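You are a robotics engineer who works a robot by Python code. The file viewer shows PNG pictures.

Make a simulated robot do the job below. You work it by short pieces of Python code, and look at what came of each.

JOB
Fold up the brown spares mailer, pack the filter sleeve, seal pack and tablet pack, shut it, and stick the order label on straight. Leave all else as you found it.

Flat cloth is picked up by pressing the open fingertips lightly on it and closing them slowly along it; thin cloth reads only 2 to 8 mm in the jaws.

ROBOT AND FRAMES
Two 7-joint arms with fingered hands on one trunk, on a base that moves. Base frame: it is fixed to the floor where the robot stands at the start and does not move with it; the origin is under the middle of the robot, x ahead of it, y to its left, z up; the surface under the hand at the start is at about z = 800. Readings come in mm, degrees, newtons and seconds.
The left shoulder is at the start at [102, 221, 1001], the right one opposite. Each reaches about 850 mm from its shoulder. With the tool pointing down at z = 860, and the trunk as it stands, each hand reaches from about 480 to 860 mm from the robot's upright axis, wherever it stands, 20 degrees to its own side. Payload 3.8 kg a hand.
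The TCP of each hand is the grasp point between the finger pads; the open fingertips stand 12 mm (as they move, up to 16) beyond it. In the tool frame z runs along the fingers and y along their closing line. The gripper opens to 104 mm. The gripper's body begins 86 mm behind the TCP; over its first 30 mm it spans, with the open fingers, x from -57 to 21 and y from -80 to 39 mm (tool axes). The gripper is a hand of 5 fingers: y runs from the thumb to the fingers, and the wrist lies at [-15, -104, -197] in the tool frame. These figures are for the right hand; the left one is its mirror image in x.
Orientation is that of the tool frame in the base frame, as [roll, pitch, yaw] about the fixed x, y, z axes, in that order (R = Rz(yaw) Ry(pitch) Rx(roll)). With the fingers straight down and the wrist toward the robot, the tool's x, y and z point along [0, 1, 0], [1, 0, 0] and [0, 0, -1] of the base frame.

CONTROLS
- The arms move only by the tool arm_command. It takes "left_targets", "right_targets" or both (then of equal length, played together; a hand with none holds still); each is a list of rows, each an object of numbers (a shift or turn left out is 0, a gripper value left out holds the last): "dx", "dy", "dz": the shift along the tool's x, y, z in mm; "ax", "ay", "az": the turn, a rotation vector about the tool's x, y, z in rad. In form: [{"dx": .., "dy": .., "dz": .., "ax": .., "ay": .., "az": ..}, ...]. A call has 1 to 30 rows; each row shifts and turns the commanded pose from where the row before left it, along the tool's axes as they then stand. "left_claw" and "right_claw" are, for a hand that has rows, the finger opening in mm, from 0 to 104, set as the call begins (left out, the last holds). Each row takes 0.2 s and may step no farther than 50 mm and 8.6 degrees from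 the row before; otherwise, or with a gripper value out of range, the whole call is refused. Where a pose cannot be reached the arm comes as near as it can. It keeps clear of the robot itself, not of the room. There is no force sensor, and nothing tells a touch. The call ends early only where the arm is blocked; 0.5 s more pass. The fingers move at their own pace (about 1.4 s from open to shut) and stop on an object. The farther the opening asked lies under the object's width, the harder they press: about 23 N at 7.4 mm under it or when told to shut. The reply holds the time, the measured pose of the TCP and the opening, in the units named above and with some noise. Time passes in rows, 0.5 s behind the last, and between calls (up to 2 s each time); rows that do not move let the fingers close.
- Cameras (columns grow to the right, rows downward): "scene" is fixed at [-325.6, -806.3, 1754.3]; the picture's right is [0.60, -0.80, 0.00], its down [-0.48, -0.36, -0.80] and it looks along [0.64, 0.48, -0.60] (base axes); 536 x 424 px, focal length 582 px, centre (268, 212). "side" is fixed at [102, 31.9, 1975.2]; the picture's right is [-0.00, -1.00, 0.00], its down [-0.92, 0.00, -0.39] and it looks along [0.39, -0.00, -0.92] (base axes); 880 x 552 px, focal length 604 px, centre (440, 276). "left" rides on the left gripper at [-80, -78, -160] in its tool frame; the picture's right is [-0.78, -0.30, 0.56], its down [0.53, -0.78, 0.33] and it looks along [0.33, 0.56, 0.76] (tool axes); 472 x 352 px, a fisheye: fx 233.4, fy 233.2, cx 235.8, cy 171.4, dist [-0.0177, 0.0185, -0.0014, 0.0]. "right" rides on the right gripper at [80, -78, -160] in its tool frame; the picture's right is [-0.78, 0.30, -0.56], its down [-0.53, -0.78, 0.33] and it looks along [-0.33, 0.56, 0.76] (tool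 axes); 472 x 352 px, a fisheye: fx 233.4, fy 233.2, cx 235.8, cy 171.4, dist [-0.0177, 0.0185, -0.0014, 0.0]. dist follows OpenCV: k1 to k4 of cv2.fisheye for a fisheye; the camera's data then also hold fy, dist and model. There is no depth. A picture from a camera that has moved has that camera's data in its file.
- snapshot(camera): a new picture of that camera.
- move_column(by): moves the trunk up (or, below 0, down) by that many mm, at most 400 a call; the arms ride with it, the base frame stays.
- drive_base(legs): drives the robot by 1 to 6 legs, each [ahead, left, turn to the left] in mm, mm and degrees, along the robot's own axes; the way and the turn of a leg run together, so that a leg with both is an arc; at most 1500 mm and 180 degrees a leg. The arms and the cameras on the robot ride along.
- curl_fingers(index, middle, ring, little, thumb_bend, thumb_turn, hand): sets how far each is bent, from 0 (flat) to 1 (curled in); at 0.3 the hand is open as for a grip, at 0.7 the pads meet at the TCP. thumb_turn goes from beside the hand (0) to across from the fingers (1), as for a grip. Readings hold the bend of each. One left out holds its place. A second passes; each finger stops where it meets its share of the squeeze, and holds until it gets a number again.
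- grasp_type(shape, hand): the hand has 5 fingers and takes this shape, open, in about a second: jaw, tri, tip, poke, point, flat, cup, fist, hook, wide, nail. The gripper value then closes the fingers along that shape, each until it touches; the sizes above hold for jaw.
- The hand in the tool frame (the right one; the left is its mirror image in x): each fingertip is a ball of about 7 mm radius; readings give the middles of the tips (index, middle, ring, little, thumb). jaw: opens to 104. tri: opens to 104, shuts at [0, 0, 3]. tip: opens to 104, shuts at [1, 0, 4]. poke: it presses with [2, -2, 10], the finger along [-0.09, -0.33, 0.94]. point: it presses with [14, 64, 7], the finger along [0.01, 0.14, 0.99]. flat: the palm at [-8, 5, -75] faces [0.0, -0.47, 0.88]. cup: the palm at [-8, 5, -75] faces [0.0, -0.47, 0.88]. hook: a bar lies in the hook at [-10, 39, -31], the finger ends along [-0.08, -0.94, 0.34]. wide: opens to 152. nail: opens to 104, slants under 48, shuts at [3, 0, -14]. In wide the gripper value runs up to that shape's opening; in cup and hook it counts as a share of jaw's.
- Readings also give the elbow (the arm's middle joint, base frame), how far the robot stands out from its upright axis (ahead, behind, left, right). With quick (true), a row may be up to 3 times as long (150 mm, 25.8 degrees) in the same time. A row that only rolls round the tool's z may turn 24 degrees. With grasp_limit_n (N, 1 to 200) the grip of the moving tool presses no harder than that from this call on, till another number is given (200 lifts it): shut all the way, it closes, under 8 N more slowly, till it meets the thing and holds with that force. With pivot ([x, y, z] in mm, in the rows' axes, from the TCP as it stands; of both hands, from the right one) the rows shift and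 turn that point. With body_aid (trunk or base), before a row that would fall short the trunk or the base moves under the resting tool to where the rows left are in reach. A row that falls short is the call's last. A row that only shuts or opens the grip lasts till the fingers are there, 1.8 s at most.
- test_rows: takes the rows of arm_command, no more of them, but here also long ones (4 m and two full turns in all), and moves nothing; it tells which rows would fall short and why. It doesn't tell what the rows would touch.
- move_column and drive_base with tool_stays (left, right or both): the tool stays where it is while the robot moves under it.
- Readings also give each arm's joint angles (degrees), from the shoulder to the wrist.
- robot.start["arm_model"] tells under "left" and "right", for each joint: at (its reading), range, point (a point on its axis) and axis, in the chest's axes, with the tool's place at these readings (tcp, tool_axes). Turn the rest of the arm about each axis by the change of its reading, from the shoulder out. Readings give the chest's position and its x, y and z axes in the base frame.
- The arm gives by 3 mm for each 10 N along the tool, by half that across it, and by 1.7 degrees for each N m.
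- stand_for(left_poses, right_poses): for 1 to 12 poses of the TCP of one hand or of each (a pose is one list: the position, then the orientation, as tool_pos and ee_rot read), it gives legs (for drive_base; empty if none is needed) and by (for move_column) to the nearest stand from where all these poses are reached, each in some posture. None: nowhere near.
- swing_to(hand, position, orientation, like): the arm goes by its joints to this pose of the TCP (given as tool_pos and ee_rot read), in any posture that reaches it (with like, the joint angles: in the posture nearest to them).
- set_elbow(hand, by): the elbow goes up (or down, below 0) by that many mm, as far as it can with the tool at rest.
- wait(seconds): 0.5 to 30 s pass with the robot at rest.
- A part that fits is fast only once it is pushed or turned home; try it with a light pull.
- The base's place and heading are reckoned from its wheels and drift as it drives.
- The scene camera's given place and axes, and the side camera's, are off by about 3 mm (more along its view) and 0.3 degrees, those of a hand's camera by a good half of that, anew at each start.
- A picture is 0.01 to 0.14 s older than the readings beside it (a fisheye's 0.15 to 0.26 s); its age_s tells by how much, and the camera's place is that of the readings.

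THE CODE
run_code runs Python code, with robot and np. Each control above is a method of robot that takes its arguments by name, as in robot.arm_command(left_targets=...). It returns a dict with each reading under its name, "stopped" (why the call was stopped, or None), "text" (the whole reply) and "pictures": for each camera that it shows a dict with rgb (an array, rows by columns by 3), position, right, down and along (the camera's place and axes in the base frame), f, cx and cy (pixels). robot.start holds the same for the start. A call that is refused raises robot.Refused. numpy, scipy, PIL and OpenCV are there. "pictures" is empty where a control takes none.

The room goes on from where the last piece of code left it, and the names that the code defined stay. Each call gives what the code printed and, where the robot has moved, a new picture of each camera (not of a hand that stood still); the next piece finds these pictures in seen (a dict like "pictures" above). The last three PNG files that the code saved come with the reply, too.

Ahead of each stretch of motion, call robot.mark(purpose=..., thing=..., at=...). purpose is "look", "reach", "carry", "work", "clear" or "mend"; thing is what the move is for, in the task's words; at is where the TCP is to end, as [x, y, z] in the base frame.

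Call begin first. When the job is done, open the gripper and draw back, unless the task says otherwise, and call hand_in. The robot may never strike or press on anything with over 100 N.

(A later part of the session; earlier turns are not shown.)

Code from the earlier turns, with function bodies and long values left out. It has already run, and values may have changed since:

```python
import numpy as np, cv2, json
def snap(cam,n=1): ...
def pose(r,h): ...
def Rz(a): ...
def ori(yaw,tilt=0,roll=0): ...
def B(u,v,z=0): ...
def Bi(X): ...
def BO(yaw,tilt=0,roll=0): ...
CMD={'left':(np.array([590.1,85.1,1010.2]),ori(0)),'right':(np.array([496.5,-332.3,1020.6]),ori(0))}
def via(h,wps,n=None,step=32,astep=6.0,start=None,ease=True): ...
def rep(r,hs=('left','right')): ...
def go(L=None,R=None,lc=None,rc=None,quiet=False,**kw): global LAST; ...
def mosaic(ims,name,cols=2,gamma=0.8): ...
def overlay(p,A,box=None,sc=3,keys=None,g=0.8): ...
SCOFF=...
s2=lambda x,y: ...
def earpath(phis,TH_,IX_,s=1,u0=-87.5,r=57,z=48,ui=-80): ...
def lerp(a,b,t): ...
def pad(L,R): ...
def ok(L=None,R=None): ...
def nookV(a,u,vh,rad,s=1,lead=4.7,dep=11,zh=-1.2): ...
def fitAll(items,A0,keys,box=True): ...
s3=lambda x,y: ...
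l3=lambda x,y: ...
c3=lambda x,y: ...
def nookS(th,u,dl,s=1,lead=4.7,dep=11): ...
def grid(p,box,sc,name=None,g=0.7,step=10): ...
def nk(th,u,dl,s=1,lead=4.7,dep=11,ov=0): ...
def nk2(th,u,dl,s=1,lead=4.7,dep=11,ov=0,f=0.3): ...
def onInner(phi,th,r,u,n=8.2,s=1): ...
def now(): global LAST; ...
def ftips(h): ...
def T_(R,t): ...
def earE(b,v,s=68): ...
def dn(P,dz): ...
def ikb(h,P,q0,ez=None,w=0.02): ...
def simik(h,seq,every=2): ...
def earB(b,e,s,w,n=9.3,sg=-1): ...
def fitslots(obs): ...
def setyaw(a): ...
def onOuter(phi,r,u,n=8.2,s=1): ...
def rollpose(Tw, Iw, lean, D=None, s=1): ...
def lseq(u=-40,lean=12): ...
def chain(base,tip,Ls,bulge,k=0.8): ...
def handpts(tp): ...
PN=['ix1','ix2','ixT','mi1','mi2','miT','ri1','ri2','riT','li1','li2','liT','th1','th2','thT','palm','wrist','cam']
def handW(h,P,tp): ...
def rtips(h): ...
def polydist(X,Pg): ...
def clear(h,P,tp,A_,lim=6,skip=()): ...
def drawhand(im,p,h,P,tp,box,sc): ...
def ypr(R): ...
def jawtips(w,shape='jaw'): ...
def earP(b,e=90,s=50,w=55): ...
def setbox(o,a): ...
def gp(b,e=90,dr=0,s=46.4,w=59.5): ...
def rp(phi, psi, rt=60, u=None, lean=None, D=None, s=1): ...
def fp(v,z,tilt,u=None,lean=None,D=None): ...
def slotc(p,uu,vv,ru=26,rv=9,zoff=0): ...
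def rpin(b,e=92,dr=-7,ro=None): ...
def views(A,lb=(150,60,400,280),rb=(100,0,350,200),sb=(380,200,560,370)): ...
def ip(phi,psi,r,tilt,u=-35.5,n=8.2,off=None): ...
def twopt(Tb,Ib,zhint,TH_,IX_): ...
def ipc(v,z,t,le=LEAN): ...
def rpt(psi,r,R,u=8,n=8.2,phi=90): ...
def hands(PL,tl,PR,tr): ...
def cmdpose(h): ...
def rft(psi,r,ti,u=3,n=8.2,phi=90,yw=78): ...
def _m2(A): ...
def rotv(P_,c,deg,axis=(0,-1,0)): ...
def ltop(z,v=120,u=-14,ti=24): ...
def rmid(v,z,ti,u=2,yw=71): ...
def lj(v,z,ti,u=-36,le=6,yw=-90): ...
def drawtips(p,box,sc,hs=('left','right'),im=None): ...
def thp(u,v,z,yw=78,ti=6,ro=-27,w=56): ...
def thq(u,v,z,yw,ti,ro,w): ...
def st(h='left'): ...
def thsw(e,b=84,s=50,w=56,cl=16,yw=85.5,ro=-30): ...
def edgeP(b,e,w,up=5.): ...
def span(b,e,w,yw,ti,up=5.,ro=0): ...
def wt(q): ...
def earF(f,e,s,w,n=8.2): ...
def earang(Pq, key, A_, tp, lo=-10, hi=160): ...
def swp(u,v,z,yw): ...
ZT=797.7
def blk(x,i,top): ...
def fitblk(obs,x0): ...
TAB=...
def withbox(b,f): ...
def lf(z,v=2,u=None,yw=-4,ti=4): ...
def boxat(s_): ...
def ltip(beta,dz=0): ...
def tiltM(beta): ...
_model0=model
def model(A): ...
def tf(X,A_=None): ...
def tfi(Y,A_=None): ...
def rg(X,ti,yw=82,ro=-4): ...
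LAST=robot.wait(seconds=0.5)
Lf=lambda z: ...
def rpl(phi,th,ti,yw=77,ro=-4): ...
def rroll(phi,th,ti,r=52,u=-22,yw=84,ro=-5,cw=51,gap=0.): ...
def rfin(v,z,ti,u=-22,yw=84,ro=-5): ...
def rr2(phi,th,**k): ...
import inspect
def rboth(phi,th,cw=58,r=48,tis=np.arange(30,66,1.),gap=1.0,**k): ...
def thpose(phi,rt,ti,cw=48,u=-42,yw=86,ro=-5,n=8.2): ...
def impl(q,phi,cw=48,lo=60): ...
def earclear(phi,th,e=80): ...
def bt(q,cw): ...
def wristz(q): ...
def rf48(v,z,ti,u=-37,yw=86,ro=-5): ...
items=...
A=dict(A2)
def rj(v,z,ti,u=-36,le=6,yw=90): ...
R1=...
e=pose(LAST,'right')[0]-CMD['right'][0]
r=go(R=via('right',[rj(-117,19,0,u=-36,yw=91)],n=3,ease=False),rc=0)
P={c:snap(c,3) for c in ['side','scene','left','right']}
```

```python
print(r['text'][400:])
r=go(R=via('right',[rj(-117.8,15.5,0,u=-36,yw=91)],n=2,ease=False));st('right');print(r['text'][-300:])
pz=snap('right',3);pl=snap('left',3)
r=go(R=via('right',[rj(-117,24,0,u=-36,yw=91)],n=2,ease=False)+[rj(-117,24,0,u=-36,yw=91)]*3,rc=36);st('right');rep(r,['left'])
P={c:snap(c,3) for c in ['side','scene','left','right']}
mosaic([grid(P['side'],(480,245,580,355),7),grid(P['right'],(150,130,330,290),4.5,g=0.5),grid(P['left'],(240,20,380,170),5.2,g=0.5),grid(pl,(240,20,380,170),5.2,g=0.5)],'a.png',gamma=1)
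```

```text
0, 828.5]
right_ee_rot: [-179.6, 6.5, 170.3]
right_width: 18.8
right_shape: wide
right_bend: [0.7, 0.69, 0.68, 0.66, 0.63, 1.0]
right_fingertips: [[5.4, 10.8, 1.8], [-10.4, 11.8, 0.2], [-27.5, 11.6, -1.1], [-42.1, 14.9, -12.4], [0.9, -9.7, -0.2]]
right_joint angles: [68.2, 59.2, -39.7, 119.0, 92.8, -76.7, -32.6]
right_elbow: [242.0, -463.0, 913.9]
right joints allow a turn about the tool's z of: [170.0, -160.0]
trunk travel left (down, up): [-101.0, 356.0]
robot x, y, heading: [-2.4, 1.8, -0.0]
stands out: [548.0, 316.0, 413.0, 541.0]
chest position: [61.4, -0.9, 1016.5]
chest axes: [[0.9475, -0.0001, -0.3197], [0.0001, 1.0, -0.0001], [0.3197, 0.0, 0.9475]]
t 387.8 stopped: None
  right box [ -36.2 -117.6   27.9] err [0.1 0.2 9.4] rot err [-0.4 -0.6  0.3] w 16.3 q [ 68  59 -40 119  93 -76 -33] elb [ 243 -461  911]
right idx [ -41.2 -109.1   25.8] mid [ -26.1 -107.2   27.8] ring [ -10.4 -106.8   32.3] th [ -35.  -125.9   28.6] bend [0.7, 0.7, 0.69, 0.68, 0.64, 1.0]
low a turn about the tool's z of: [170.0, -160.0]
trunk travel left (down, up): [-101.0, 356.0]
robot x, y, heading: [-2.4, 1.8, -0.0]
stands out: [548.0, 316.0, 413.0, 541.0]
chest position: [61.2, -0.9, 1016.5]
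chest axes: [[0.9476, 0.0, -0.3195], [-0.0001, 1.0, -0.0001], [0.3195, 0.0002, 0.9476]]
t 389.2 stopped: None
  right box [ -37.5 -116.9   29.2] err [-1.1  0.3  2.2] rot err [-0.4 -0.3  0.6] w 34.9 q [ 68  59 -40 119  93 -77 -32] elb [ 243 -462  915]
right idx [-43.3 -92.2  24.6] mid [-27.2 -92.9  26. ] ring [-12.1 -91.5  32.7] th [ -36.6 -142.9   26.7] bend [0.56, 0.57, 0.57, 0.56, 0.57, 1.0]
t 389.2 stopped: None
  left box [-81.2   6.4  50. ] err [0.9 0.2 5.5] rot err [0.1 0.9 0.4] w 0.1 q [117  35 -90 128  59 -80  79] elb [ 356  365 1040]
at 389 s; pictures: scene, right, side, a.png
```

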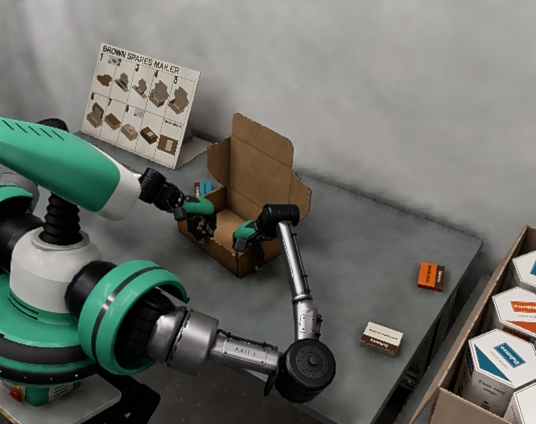

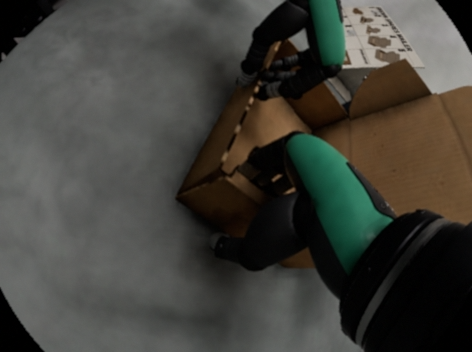

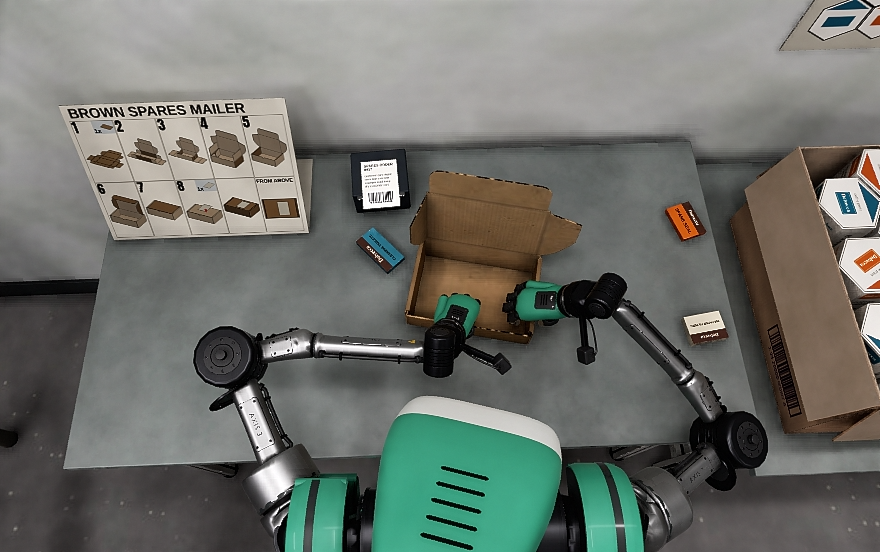

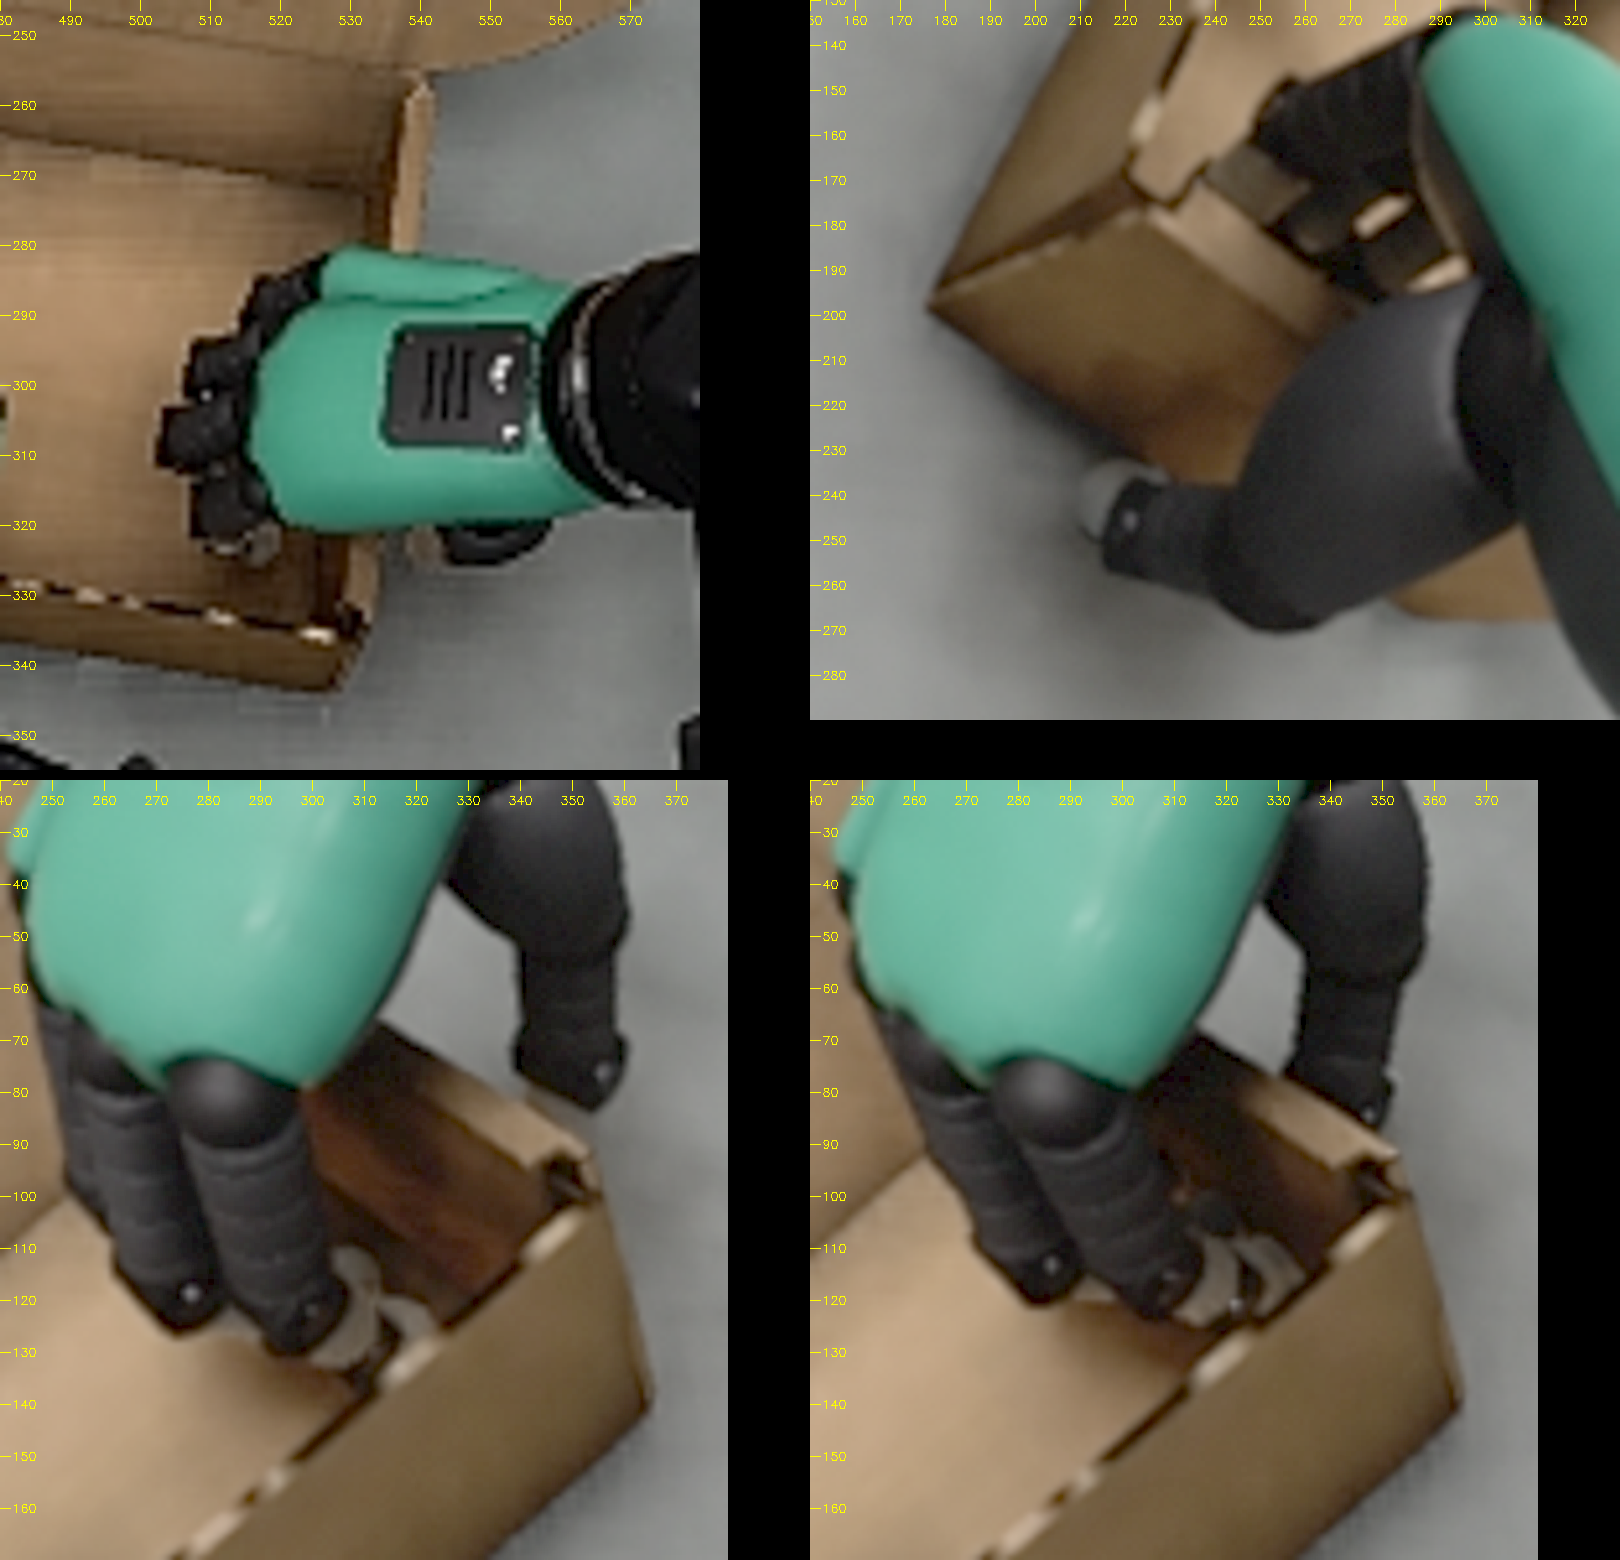

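```python
S=snap('side',10);C=snap('scene',10)
mosaic([grid(S,(670,295,745,360),10,g=0.9),grid(S,(650,190,725,255),10,g=0.9),grid(C,(345,305,420,370),10,g=0.9),grid(C,(395,245,470,310),10,g=0.9),grid(S,(343,218,418,283),10,g=0.9),grid(S,(343,145,418,220),8.6,g=0.9)],'a.png',gamma=1)
```

```text
at 389 s; pictures: a.png
```

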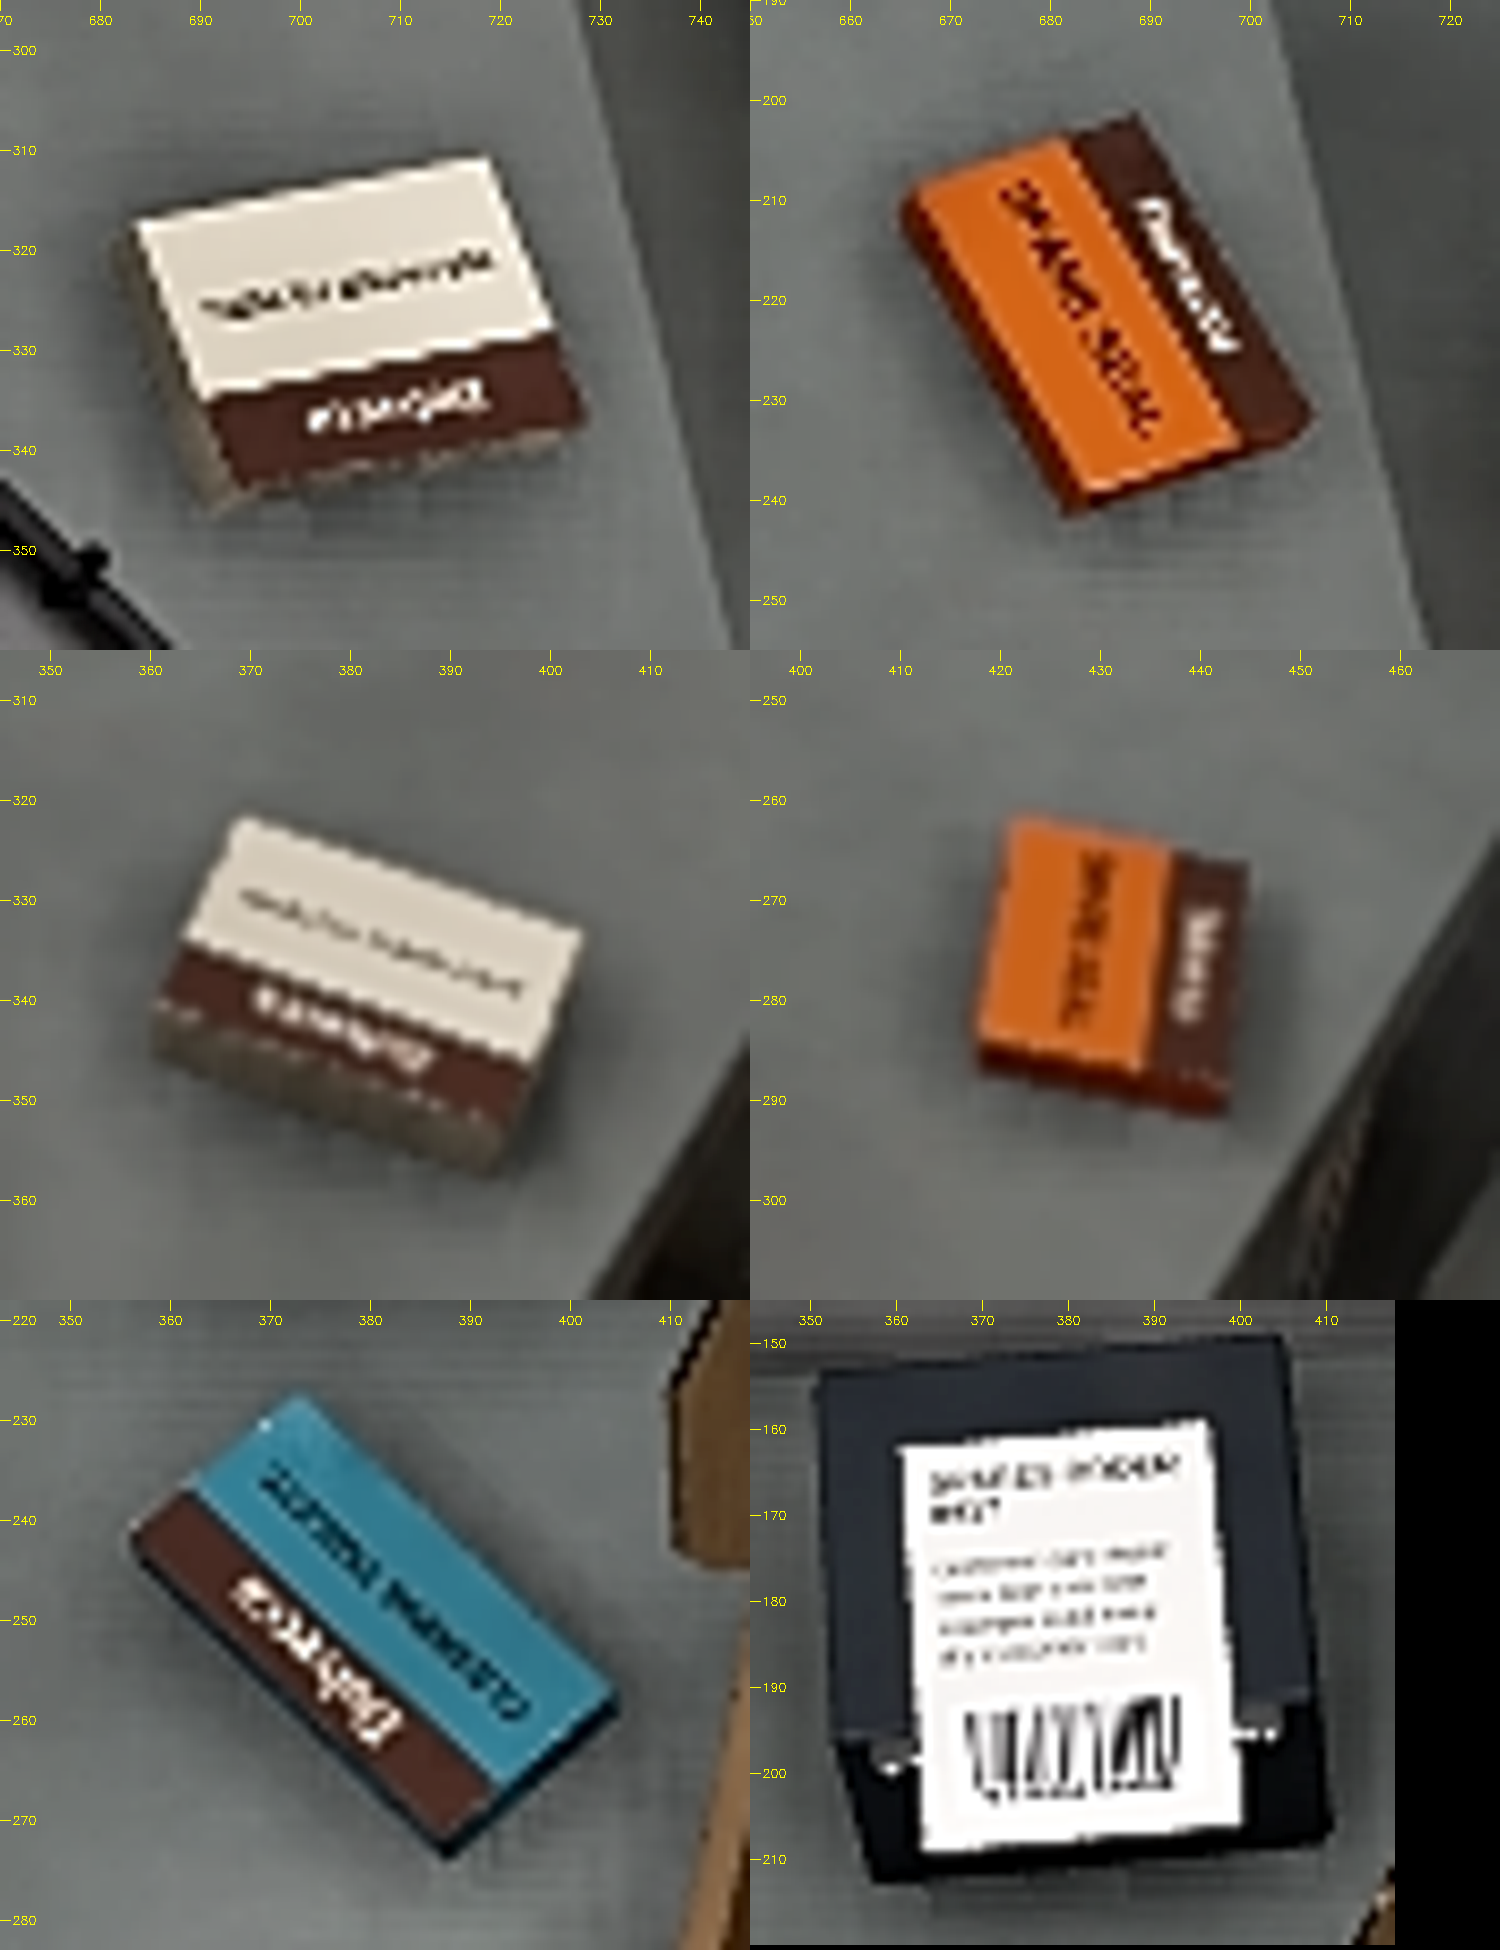

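```python
SLV=fitblk([(S,683.3,317,1,1),(S,718.8,310.3,2,1),(S,729,337.3,3,1),(S,694.3,344.3,0,1),(S,691.2,346.5,0,0),(S,680.5,319,1,0),(C,368.7,321.3,1,1),(C,403.3,333,2,1),(C,395.5,352,3,1),(C,360,339.5,0,1),(C,359.7,345.5,0,0),(C,395,358,3,0)],[480,-504,101,76,58,20])
SEAL=fitblk([(S,666.3,208.5,0,1),(S,688.5,201.2,1,1),(S,706.5,231.5,2,1),(S,683.8,239.5,3,1),(S,681.8,242,3,0),(S,664.7,211.3,0,0),(C,421.3,261.2,0,1),(C,445,266.3,1,1),(C,443,288,2,1),(C,417.7,283.3,3,1),(C,442.5,292,2,0),(C,417.5,287.3,3,0)],[725,-506,20,80,56,12])
TABn=fitblk([(S,356,240.5,0,1),(S,373,226.8,1,1),(S,404.7,257,2,1),(S,387.5,271.5,3,1),(S,387.7,274.3,3,0),(S,405,259.5,2,0)],TAB);print(TAB,ZT,SCOFF)
grid(S,(395,160,600,360),5,'a.png',g=0.8)
grid(S,(55,95,315,245),6,'b.png',g=1,step=50)
```

```text
[ 478.4 -504.2  101.2   74.8   58.    18.6] [ 0.3 -0.2 -0.2 -0.3  0.3 -0.4 -0.5 -0.3 -1.   0.1 -0.2  0.8  0.5  0.  -0.  -0.2  0.2  0.4  0.6  0.5  0.1  0.4 -0.5  0.3]
[ 724.8 -505.8   19.9   79.5   56.1   12.7] [-0.1  0.   0.3 -0.3  0.4 -0.4  0.1 -0.4 -0.1 -0.3 -0.5  0.  -0.1  0.6 -0.1  0.  -0.2  0.4  0.4  0.2 -0.7  0.4 -0.3  0.1]
[655.5 158.6  43.9 100.6  48.9  13.5] [-0.   0.1  0.1 -0.2 -0.1 -0.  -0.1  0.2  0.2 -0.1 -0.1  0.1]
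[653.3 157.6  44.1  99.5  49.5  13.6] 797.7 [ 1.7 -2.9]
at 389 s; pictures: a.png, b.png
```

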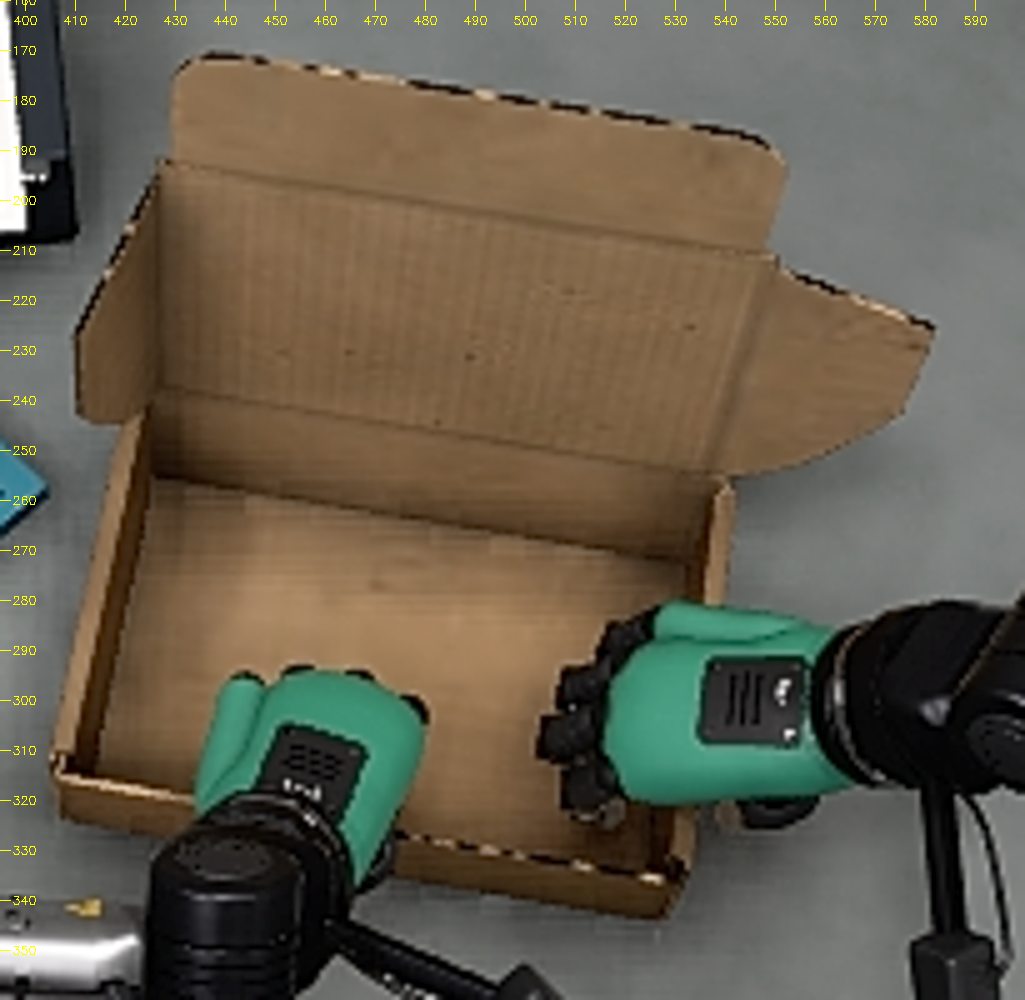

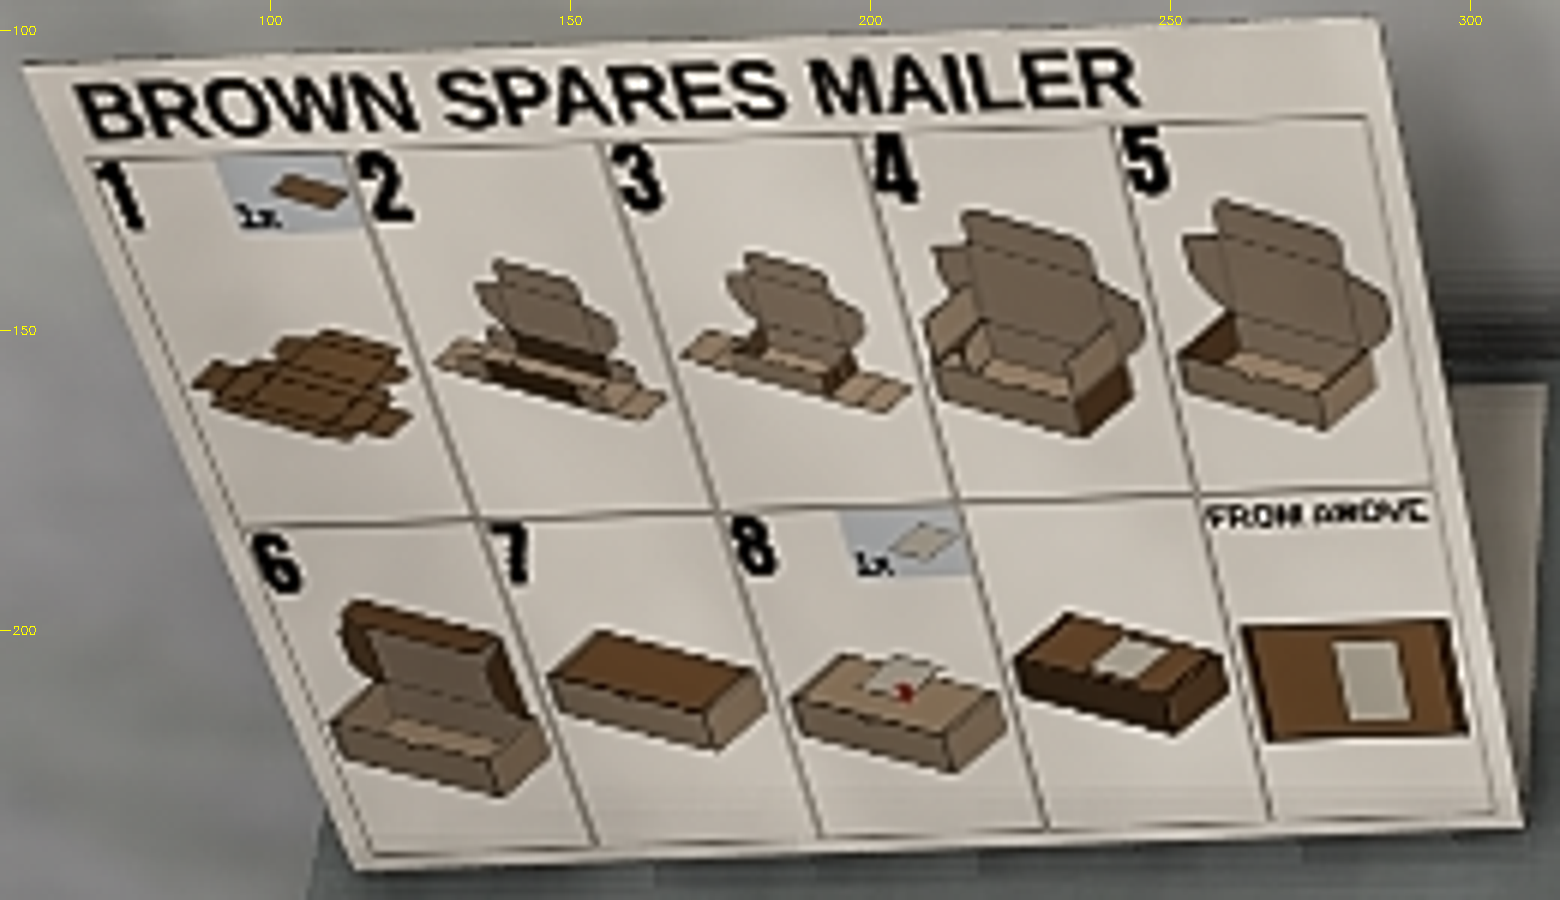

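```python
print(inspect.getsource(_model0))
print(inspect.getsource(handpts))
items=[((S,425,255.2),'b',3),((S,407.3,323.2),'f',3),((S,527.5,343.5),'sR',0),((S,427.3,192),'l',2),((S,549.8,211),'l',1),((S,537.5,254.5),'l',0),((S,406,315),'f',2),((S,529.3,336.8),'f',1)]
A.update(sR=90,iR=180,efR=90,ebR=90)
A=fitAll(items,A,['b','l','f'])
overlay(S,A,(395,160,600,360),6).save('a.png')
```

```text
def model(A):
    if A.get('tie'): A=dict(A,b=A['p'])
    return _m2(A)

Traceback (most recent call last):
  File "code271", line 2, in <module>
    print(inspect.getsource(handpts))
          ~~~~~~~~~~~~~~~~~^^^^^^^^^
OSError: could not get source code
at 389 s; pictures: none, as the robot has not moved
```

```python
items=[((S,425,255.2),'b',3),((S,407.3,323.2),'f',3),((S,527.5,343.5),'sR',0),((S,427.3,192),'l',2),((S,549.8,211),'l',1),((S,537.5,254.5),'l',0),((S,406,315),'f',2),((S,529.3,336.8),'f',1)]
A.update(sR=90,iR=180,efR=90,ebR=90)
A=fitAll(items,A,['b','l','f'])
M0=model(dict(A,b=0,l=0,dL=0,t=0))
for k in ['l','t','dL','dR']: print(k,M0[k].round(1).tolist())
print(model(A)['sL'].round(1),model(A)['iL'].round(1))
overlay(S,A,(395,160,600,360),6).save('a.png')
print(handpts(jawtips(60)).round(0)[::4])
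```

```text
{'o': array([548.3, -37.5, 800. ]), 'a': np.float64(-10.493116128041107)} {'dL': 76, 'b': 84.2, 'l': 0.4, 'f': 83.6, 'efL': 90, 'efR': 90, 'ebL': 90, 'iL': 180, 'sL': 90, 'ebR': 90, 'tb': 0, 'tp': 0, 'sR': 90, 'iR': 180} res [-1.5 -1.1  1.4 -0.1 -0.6  0.8  0.  -0.3  0.3  0.3 -0.9 -0.1  0.1  0.1  0.9 -0. ]
l [[152.5, -111.7, 0.0], [305.5, -111.7, 0.0], [305.5, 111.7, 0.0], [152.5, 111.7, 0.0]]
t [[305.5, -108.0, 0.0], [355.0, -108.0, 0.0], [368.0, -103.0, 0.0], [374.0, -89.0, 0.0], [374.0, 89.0, 0.0], [368.0, 103.0, 0.0], [355.0, 108.0, 0.0], [305.5, 108.0, 0.0]]
dL [[155.0, 111.7, 0.0], [158.0, 125.0, 0.0], [168.0, 140.0, 0.0], [190.0, 158.0, 0.0], [220.0, 176.0, 0.0], [276.0, 176.0, 0.0], [300.0, 111.7, 0.0]]
dR [[155.0, -111.7, 0.0], [158.0, -125.0, 0.0], [168.0, -140.0, 0.0], [190.0, -158.0, 0.0], [220.0, -176.0, 0.0], [276.0, -176.0, 0.0], [300.0, -111.7, 0.0]]
[[-80.  123.    0. ]
 [-80.  123.   73.5]
 [ 80.  123.   73.5]
 [ 80.  123.    0. ]] [[-76.  116.   73.5]
 [-74.  116.    2.5]
 [ 74.  116.    2.5]
 [ 76.  116.   73.5]]
[[   8.   14.  -80.   10.    0.]
 [   8.   25.  -66.   10.    0.]
 [   7.   36.  -53.   10.    0.]
 [   7.   43.  -41.    9.    1.]
 [   6.   45.  -19.    8.    1.]
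 [   6.   40.   -6.    8.    2.]
 [   7.   10.  -82.   13.   15.]
 [   4.   -4.  -92.   15.   15.]
 [   1.  -19. -101.   17.   15.]
 [ -11.   18.  -79.   10.    3.]
 [ -11.   29.  -65.   10.    3.]
 [ -11.   40.  -52.   10.    3.]
 [ -11.   46.  -39.    9.    4.]
 [ -11.   47.  -18.    8.    4.]
 [ -11.   41.   -5.    8.    5.]
 [ -11.   14.  -81.   13.   15.]
 [ -12.   -0.  -90.   15.   15.]
 [ -12.  -15.  -99.   16.   15.]
 [ -13.  -30. -108.   18.   15.]
 [ -29.   25.  -70.   10.    6.]
 [ -29.   38.  -56.   10.    6.]
 [ -28.   45.  -43.    9.    7.]
 [ -28.   48.  -22.    8.    7.]
 [ -28.   40.   -5.    7.    8.]
 [ -28.    8.  -86.   14.   15.]
 [ -26.   -8.  -94.   16.   15.]
 [ -24.  -22. -104.   17.   15.]
 [ -45.   11.  -84.   10.    9.]
 [ -44.   24.  -70.   10.    9.]
 [ -44.   33.  -60.   10.   10.]
 [ -43.   40.  -38.    8.   10.]
 [ -43.   38.  -22.    7.   11.]
 [ -43.    0.  -91.   14.   15.]
 [ -38.  -15. -100.   16.   15.]
 [ -33.  -30. -108.   18.   15.]
 [   0.  -34.  -79.   17.   12.]
 [   0.  -42.  -63.   15.   12.]
 [   0.  -46.  -49.   11.   13.]
 [   0.  -46.  -27.   10.   13.]
 [   0.  -43.  -12.    8.   14.]
 [ -15.  -45. -125.   32.   16.]
 [ -15.  -56. -138.   34.   16.]
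 [ -15.  -66. -151.   36.   16.]
 [ -15.  -77. -164.   37.   16.]
 [ -15.  -88. -177.   39.   16.]
 [ -15.  -99. -190.   41.   16.]
 [  24.  -71. -151.    8.   17.]
 [  40.  -75. -157.    8.   17.]
 [  57.  -78. -162.    8.   17.]
 [  73.  -82. -168.    8.   17.]
 [  88.  -87. -174.   24.   17.]]
at 389 s; pictures: a.png
```

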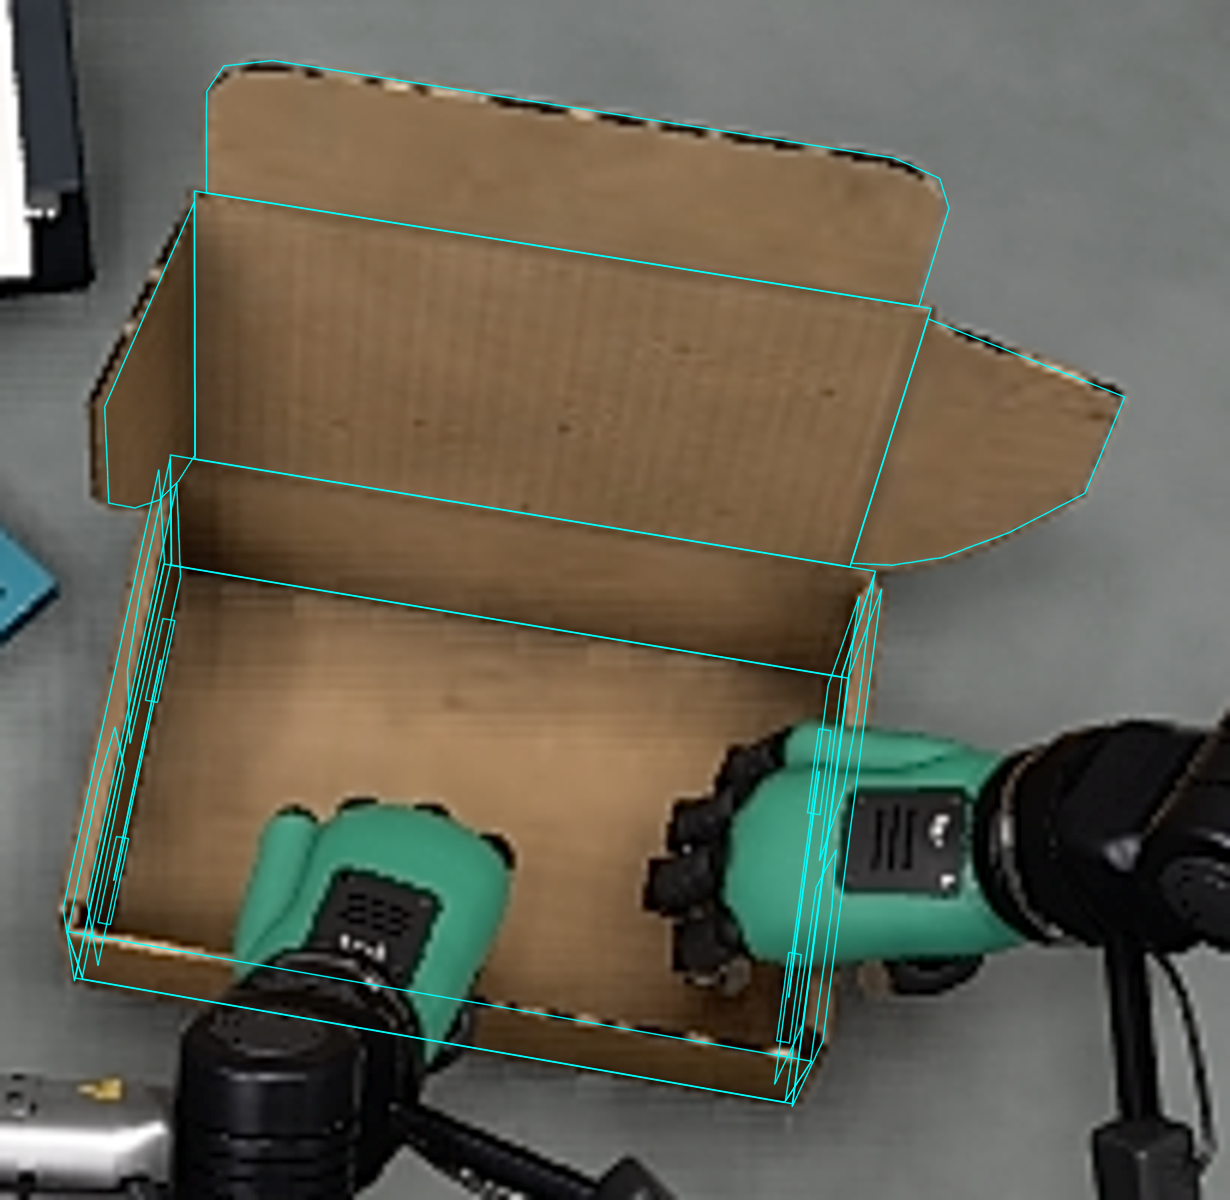

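```python
A.update(dL=72);TAB=TABn.copy()
def packp(xy,yaw,z,xoff,roll):
    R_=ori(yaw,0,roll);xh=Rz(yaw)@np.array([0,1,0.]);return (np.array([xy[0],xy[1],z])-xoff*xh,R_)
def up(q,dz): return (q[0]+np.array([0,0,dz]),q[1])
gS=packp(SLV[:2],SLV[2]-90,ZT+15,-6,4)
gT=packp(TAB[:2],TAB[2]-90,ZT+13,9,-4)
# call 1: left lets go, right rises off the wall
L1=[Lf(45),Lf(47)]+[Lf(47.5)]*3
pr,Rr_=CMD['right']
Rall=via('right',[(pr+[0,0,45],Rr_),(B(-42,-135,106),BO(84,0,-3)),(np.r_[gS[0][:2]+[5,120],915.],ori(35,0,2)),up(gS,55),gS],step=36,astep=7)
Lall=via('left',[up(Lf(47.5),30),(B(-78,25,108),BO(-8,2,0)),(B(-25,165,112),BO(-26,0,-3)),up(gT,75)],start=L1[-1],step=34)
print(len(Rall),len(Lall))
for q in Rall: print('R',q[0].round(0),clear('right',q,jawtips(80),A,10)[:2],hands(Lf(47.5),jawtips(45),q,jawtips(80)))
for q in Lall: print('L',Bi(q[0]).round(0),clear('left',q,jawtips(60),A,12)[:2])
print(ok(L=L1+Lall,R=Rall));simik('right',Rall,3);simik('left',Lall+[gT],3)
X,rr,nm=handW('left',gT,jawtips(72));i=(X[:,0]+rr).argmax();print(X[i],rr[i],PN[nm[i]])
```

```text
16 11
R [ 489. -147.  847.] [] 46.0
R [ 489. -147.  869.] [] 46.0
R [ 485. -153.  895.] [] 54.0
R [ 482. -169.  907.] [] 72.0
R [ 482. -193.  910.] [] 97.0
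R [ 482. -227.  912.] [] 133.0
R [ 482. -270.  914.] [] 176.0
R [ 482. -317.  915.] [] 208.0
R [ 482. -361.  915.] [] 239.0
R [ 482. -402.  913.] [] 266.0
R [ 480. -446.  903.] [] 295.0
R [ 478. -480.  889.] [] 317.0
R [ 477. -497.  874.] [] 324.0
R [ 477. -498.  858.] [] 322.0
R [ 477. -498.  836.] [] 321.0
R [ 477. -498.  813.] [(3.2, 'table', 'miT')] 322.0
L [-84.   6.  70.] []
L [-83.   9.  92.] []
L [-77.  28. 108.] []
L [-70.  58. 110.] []
L [-59.  98. 111.] []
L [-44. 139. 112.] []
L [-25. 165. 112.] []
L [ -2. 180. 108.] []
L [ 22. 192. 101.] []
L [ 44. 200.  93.] []
L [ 64. 205.  86.] []
True
0 [ 71.  58. -39. 118.  94. -79. -31.] 0.0 [ 247. -460.  917.]
3 [ 77.  60. -35. 118.  99. -85. -21.] 0.0 [ 248. -466.  940.]
6 [ 69.  82. -29. 117. 107. -76. -18.] 0.0 [ 160. -508.  987.]
9 [ 68. 102. -37. 109. 117. -65. -21.] 0.0 [  82. -510. 1050.]
12 [ 67. 110. -48. 102. 118. -55. -20.] 0.0 [  56. -503. 1069.]
15 [ 65. 109. -56. 104. 117. -44. -20.] 0.0 [  59. -505. 1066.]
0 [119.  34. -88. 128.  61. -83.  80.] 0.0 [ 354.  360. 1050.]
3 [120.  45. -82. 125.  73. -77.  60.] 0.0 [ 322.  407. 1051.]
6 [114.  58. -79. 111.  89. -68.  20.] 0.0 [ 277.  454. 1026.]
9 [110.  50. -78.  90.  97. -66.  -4.] 0.0 [ 309.  427. 1014.]
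11 [102.  48. -80.  85.  96. -59. -11.] 0.0 [317. 418. 984.]
[711.1 154.1 846.4] 8.5 li2
at 389 s; pictures: scene, side
```

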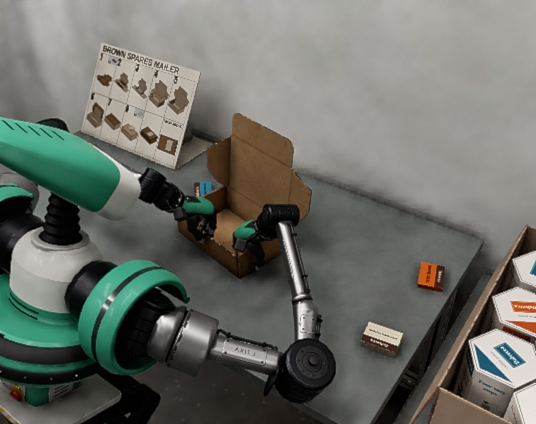

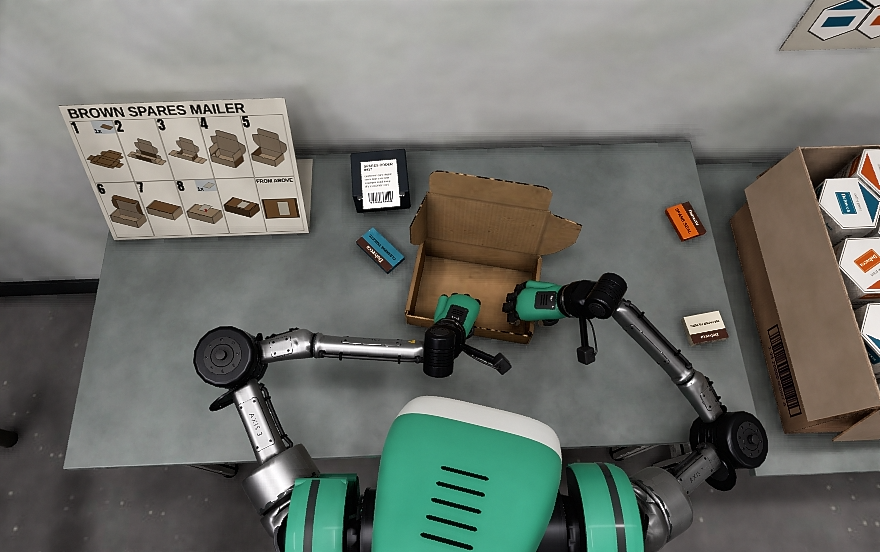

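```python
robot.mark(purpose='reach',thing='filter sleeve',at=gS[0].round(0).tolist())
r=go(L=L1+[L1[-1]],R=Rall[:6],lc=45,rc=80);st('left')
P={c:snap(c,5) for c in ['side','scene','left','right']}
mosaic([grid(P['side'],(490,245,570,355),7.5,g=0.6),grid(P['left'],(240,20,380,170),5.5,g=0.5),grid(P['right'],(100,30,330,250),3.6,g=0.55),grid(P['side'],(395,230,455,330),8,g=0.6)],'a.png',gamma=1)
```

```text
t 390.9 stopped: None
  left box [-84.2   4.   51.6] err [-0.7 -1.4  1.1] rot err [0.3 1.2 0.1] w 44.5 q [118  34 -90 128  60 -82  81] elb [ 357  356 1043]
  right box [ -30.3 -197.5  115.1] err [0.2 1.1 3.1] rot err [-0.6 -0.   0.3] w 80.2 q [ 73  72 -30 119 102 -81 -17] elb [ 202 -492  962]
left idx [-55.   -5.5  49.7] mid [-52.4  13.   48.7] ring [-51.6  27.8  52.4] th [-114.6    7.5   46.8] bend [0.53, 0.53, 0.53, 0.52, 0.55, 1.0]
at 391 s; pictures: scene, right, left, side, a.png
```

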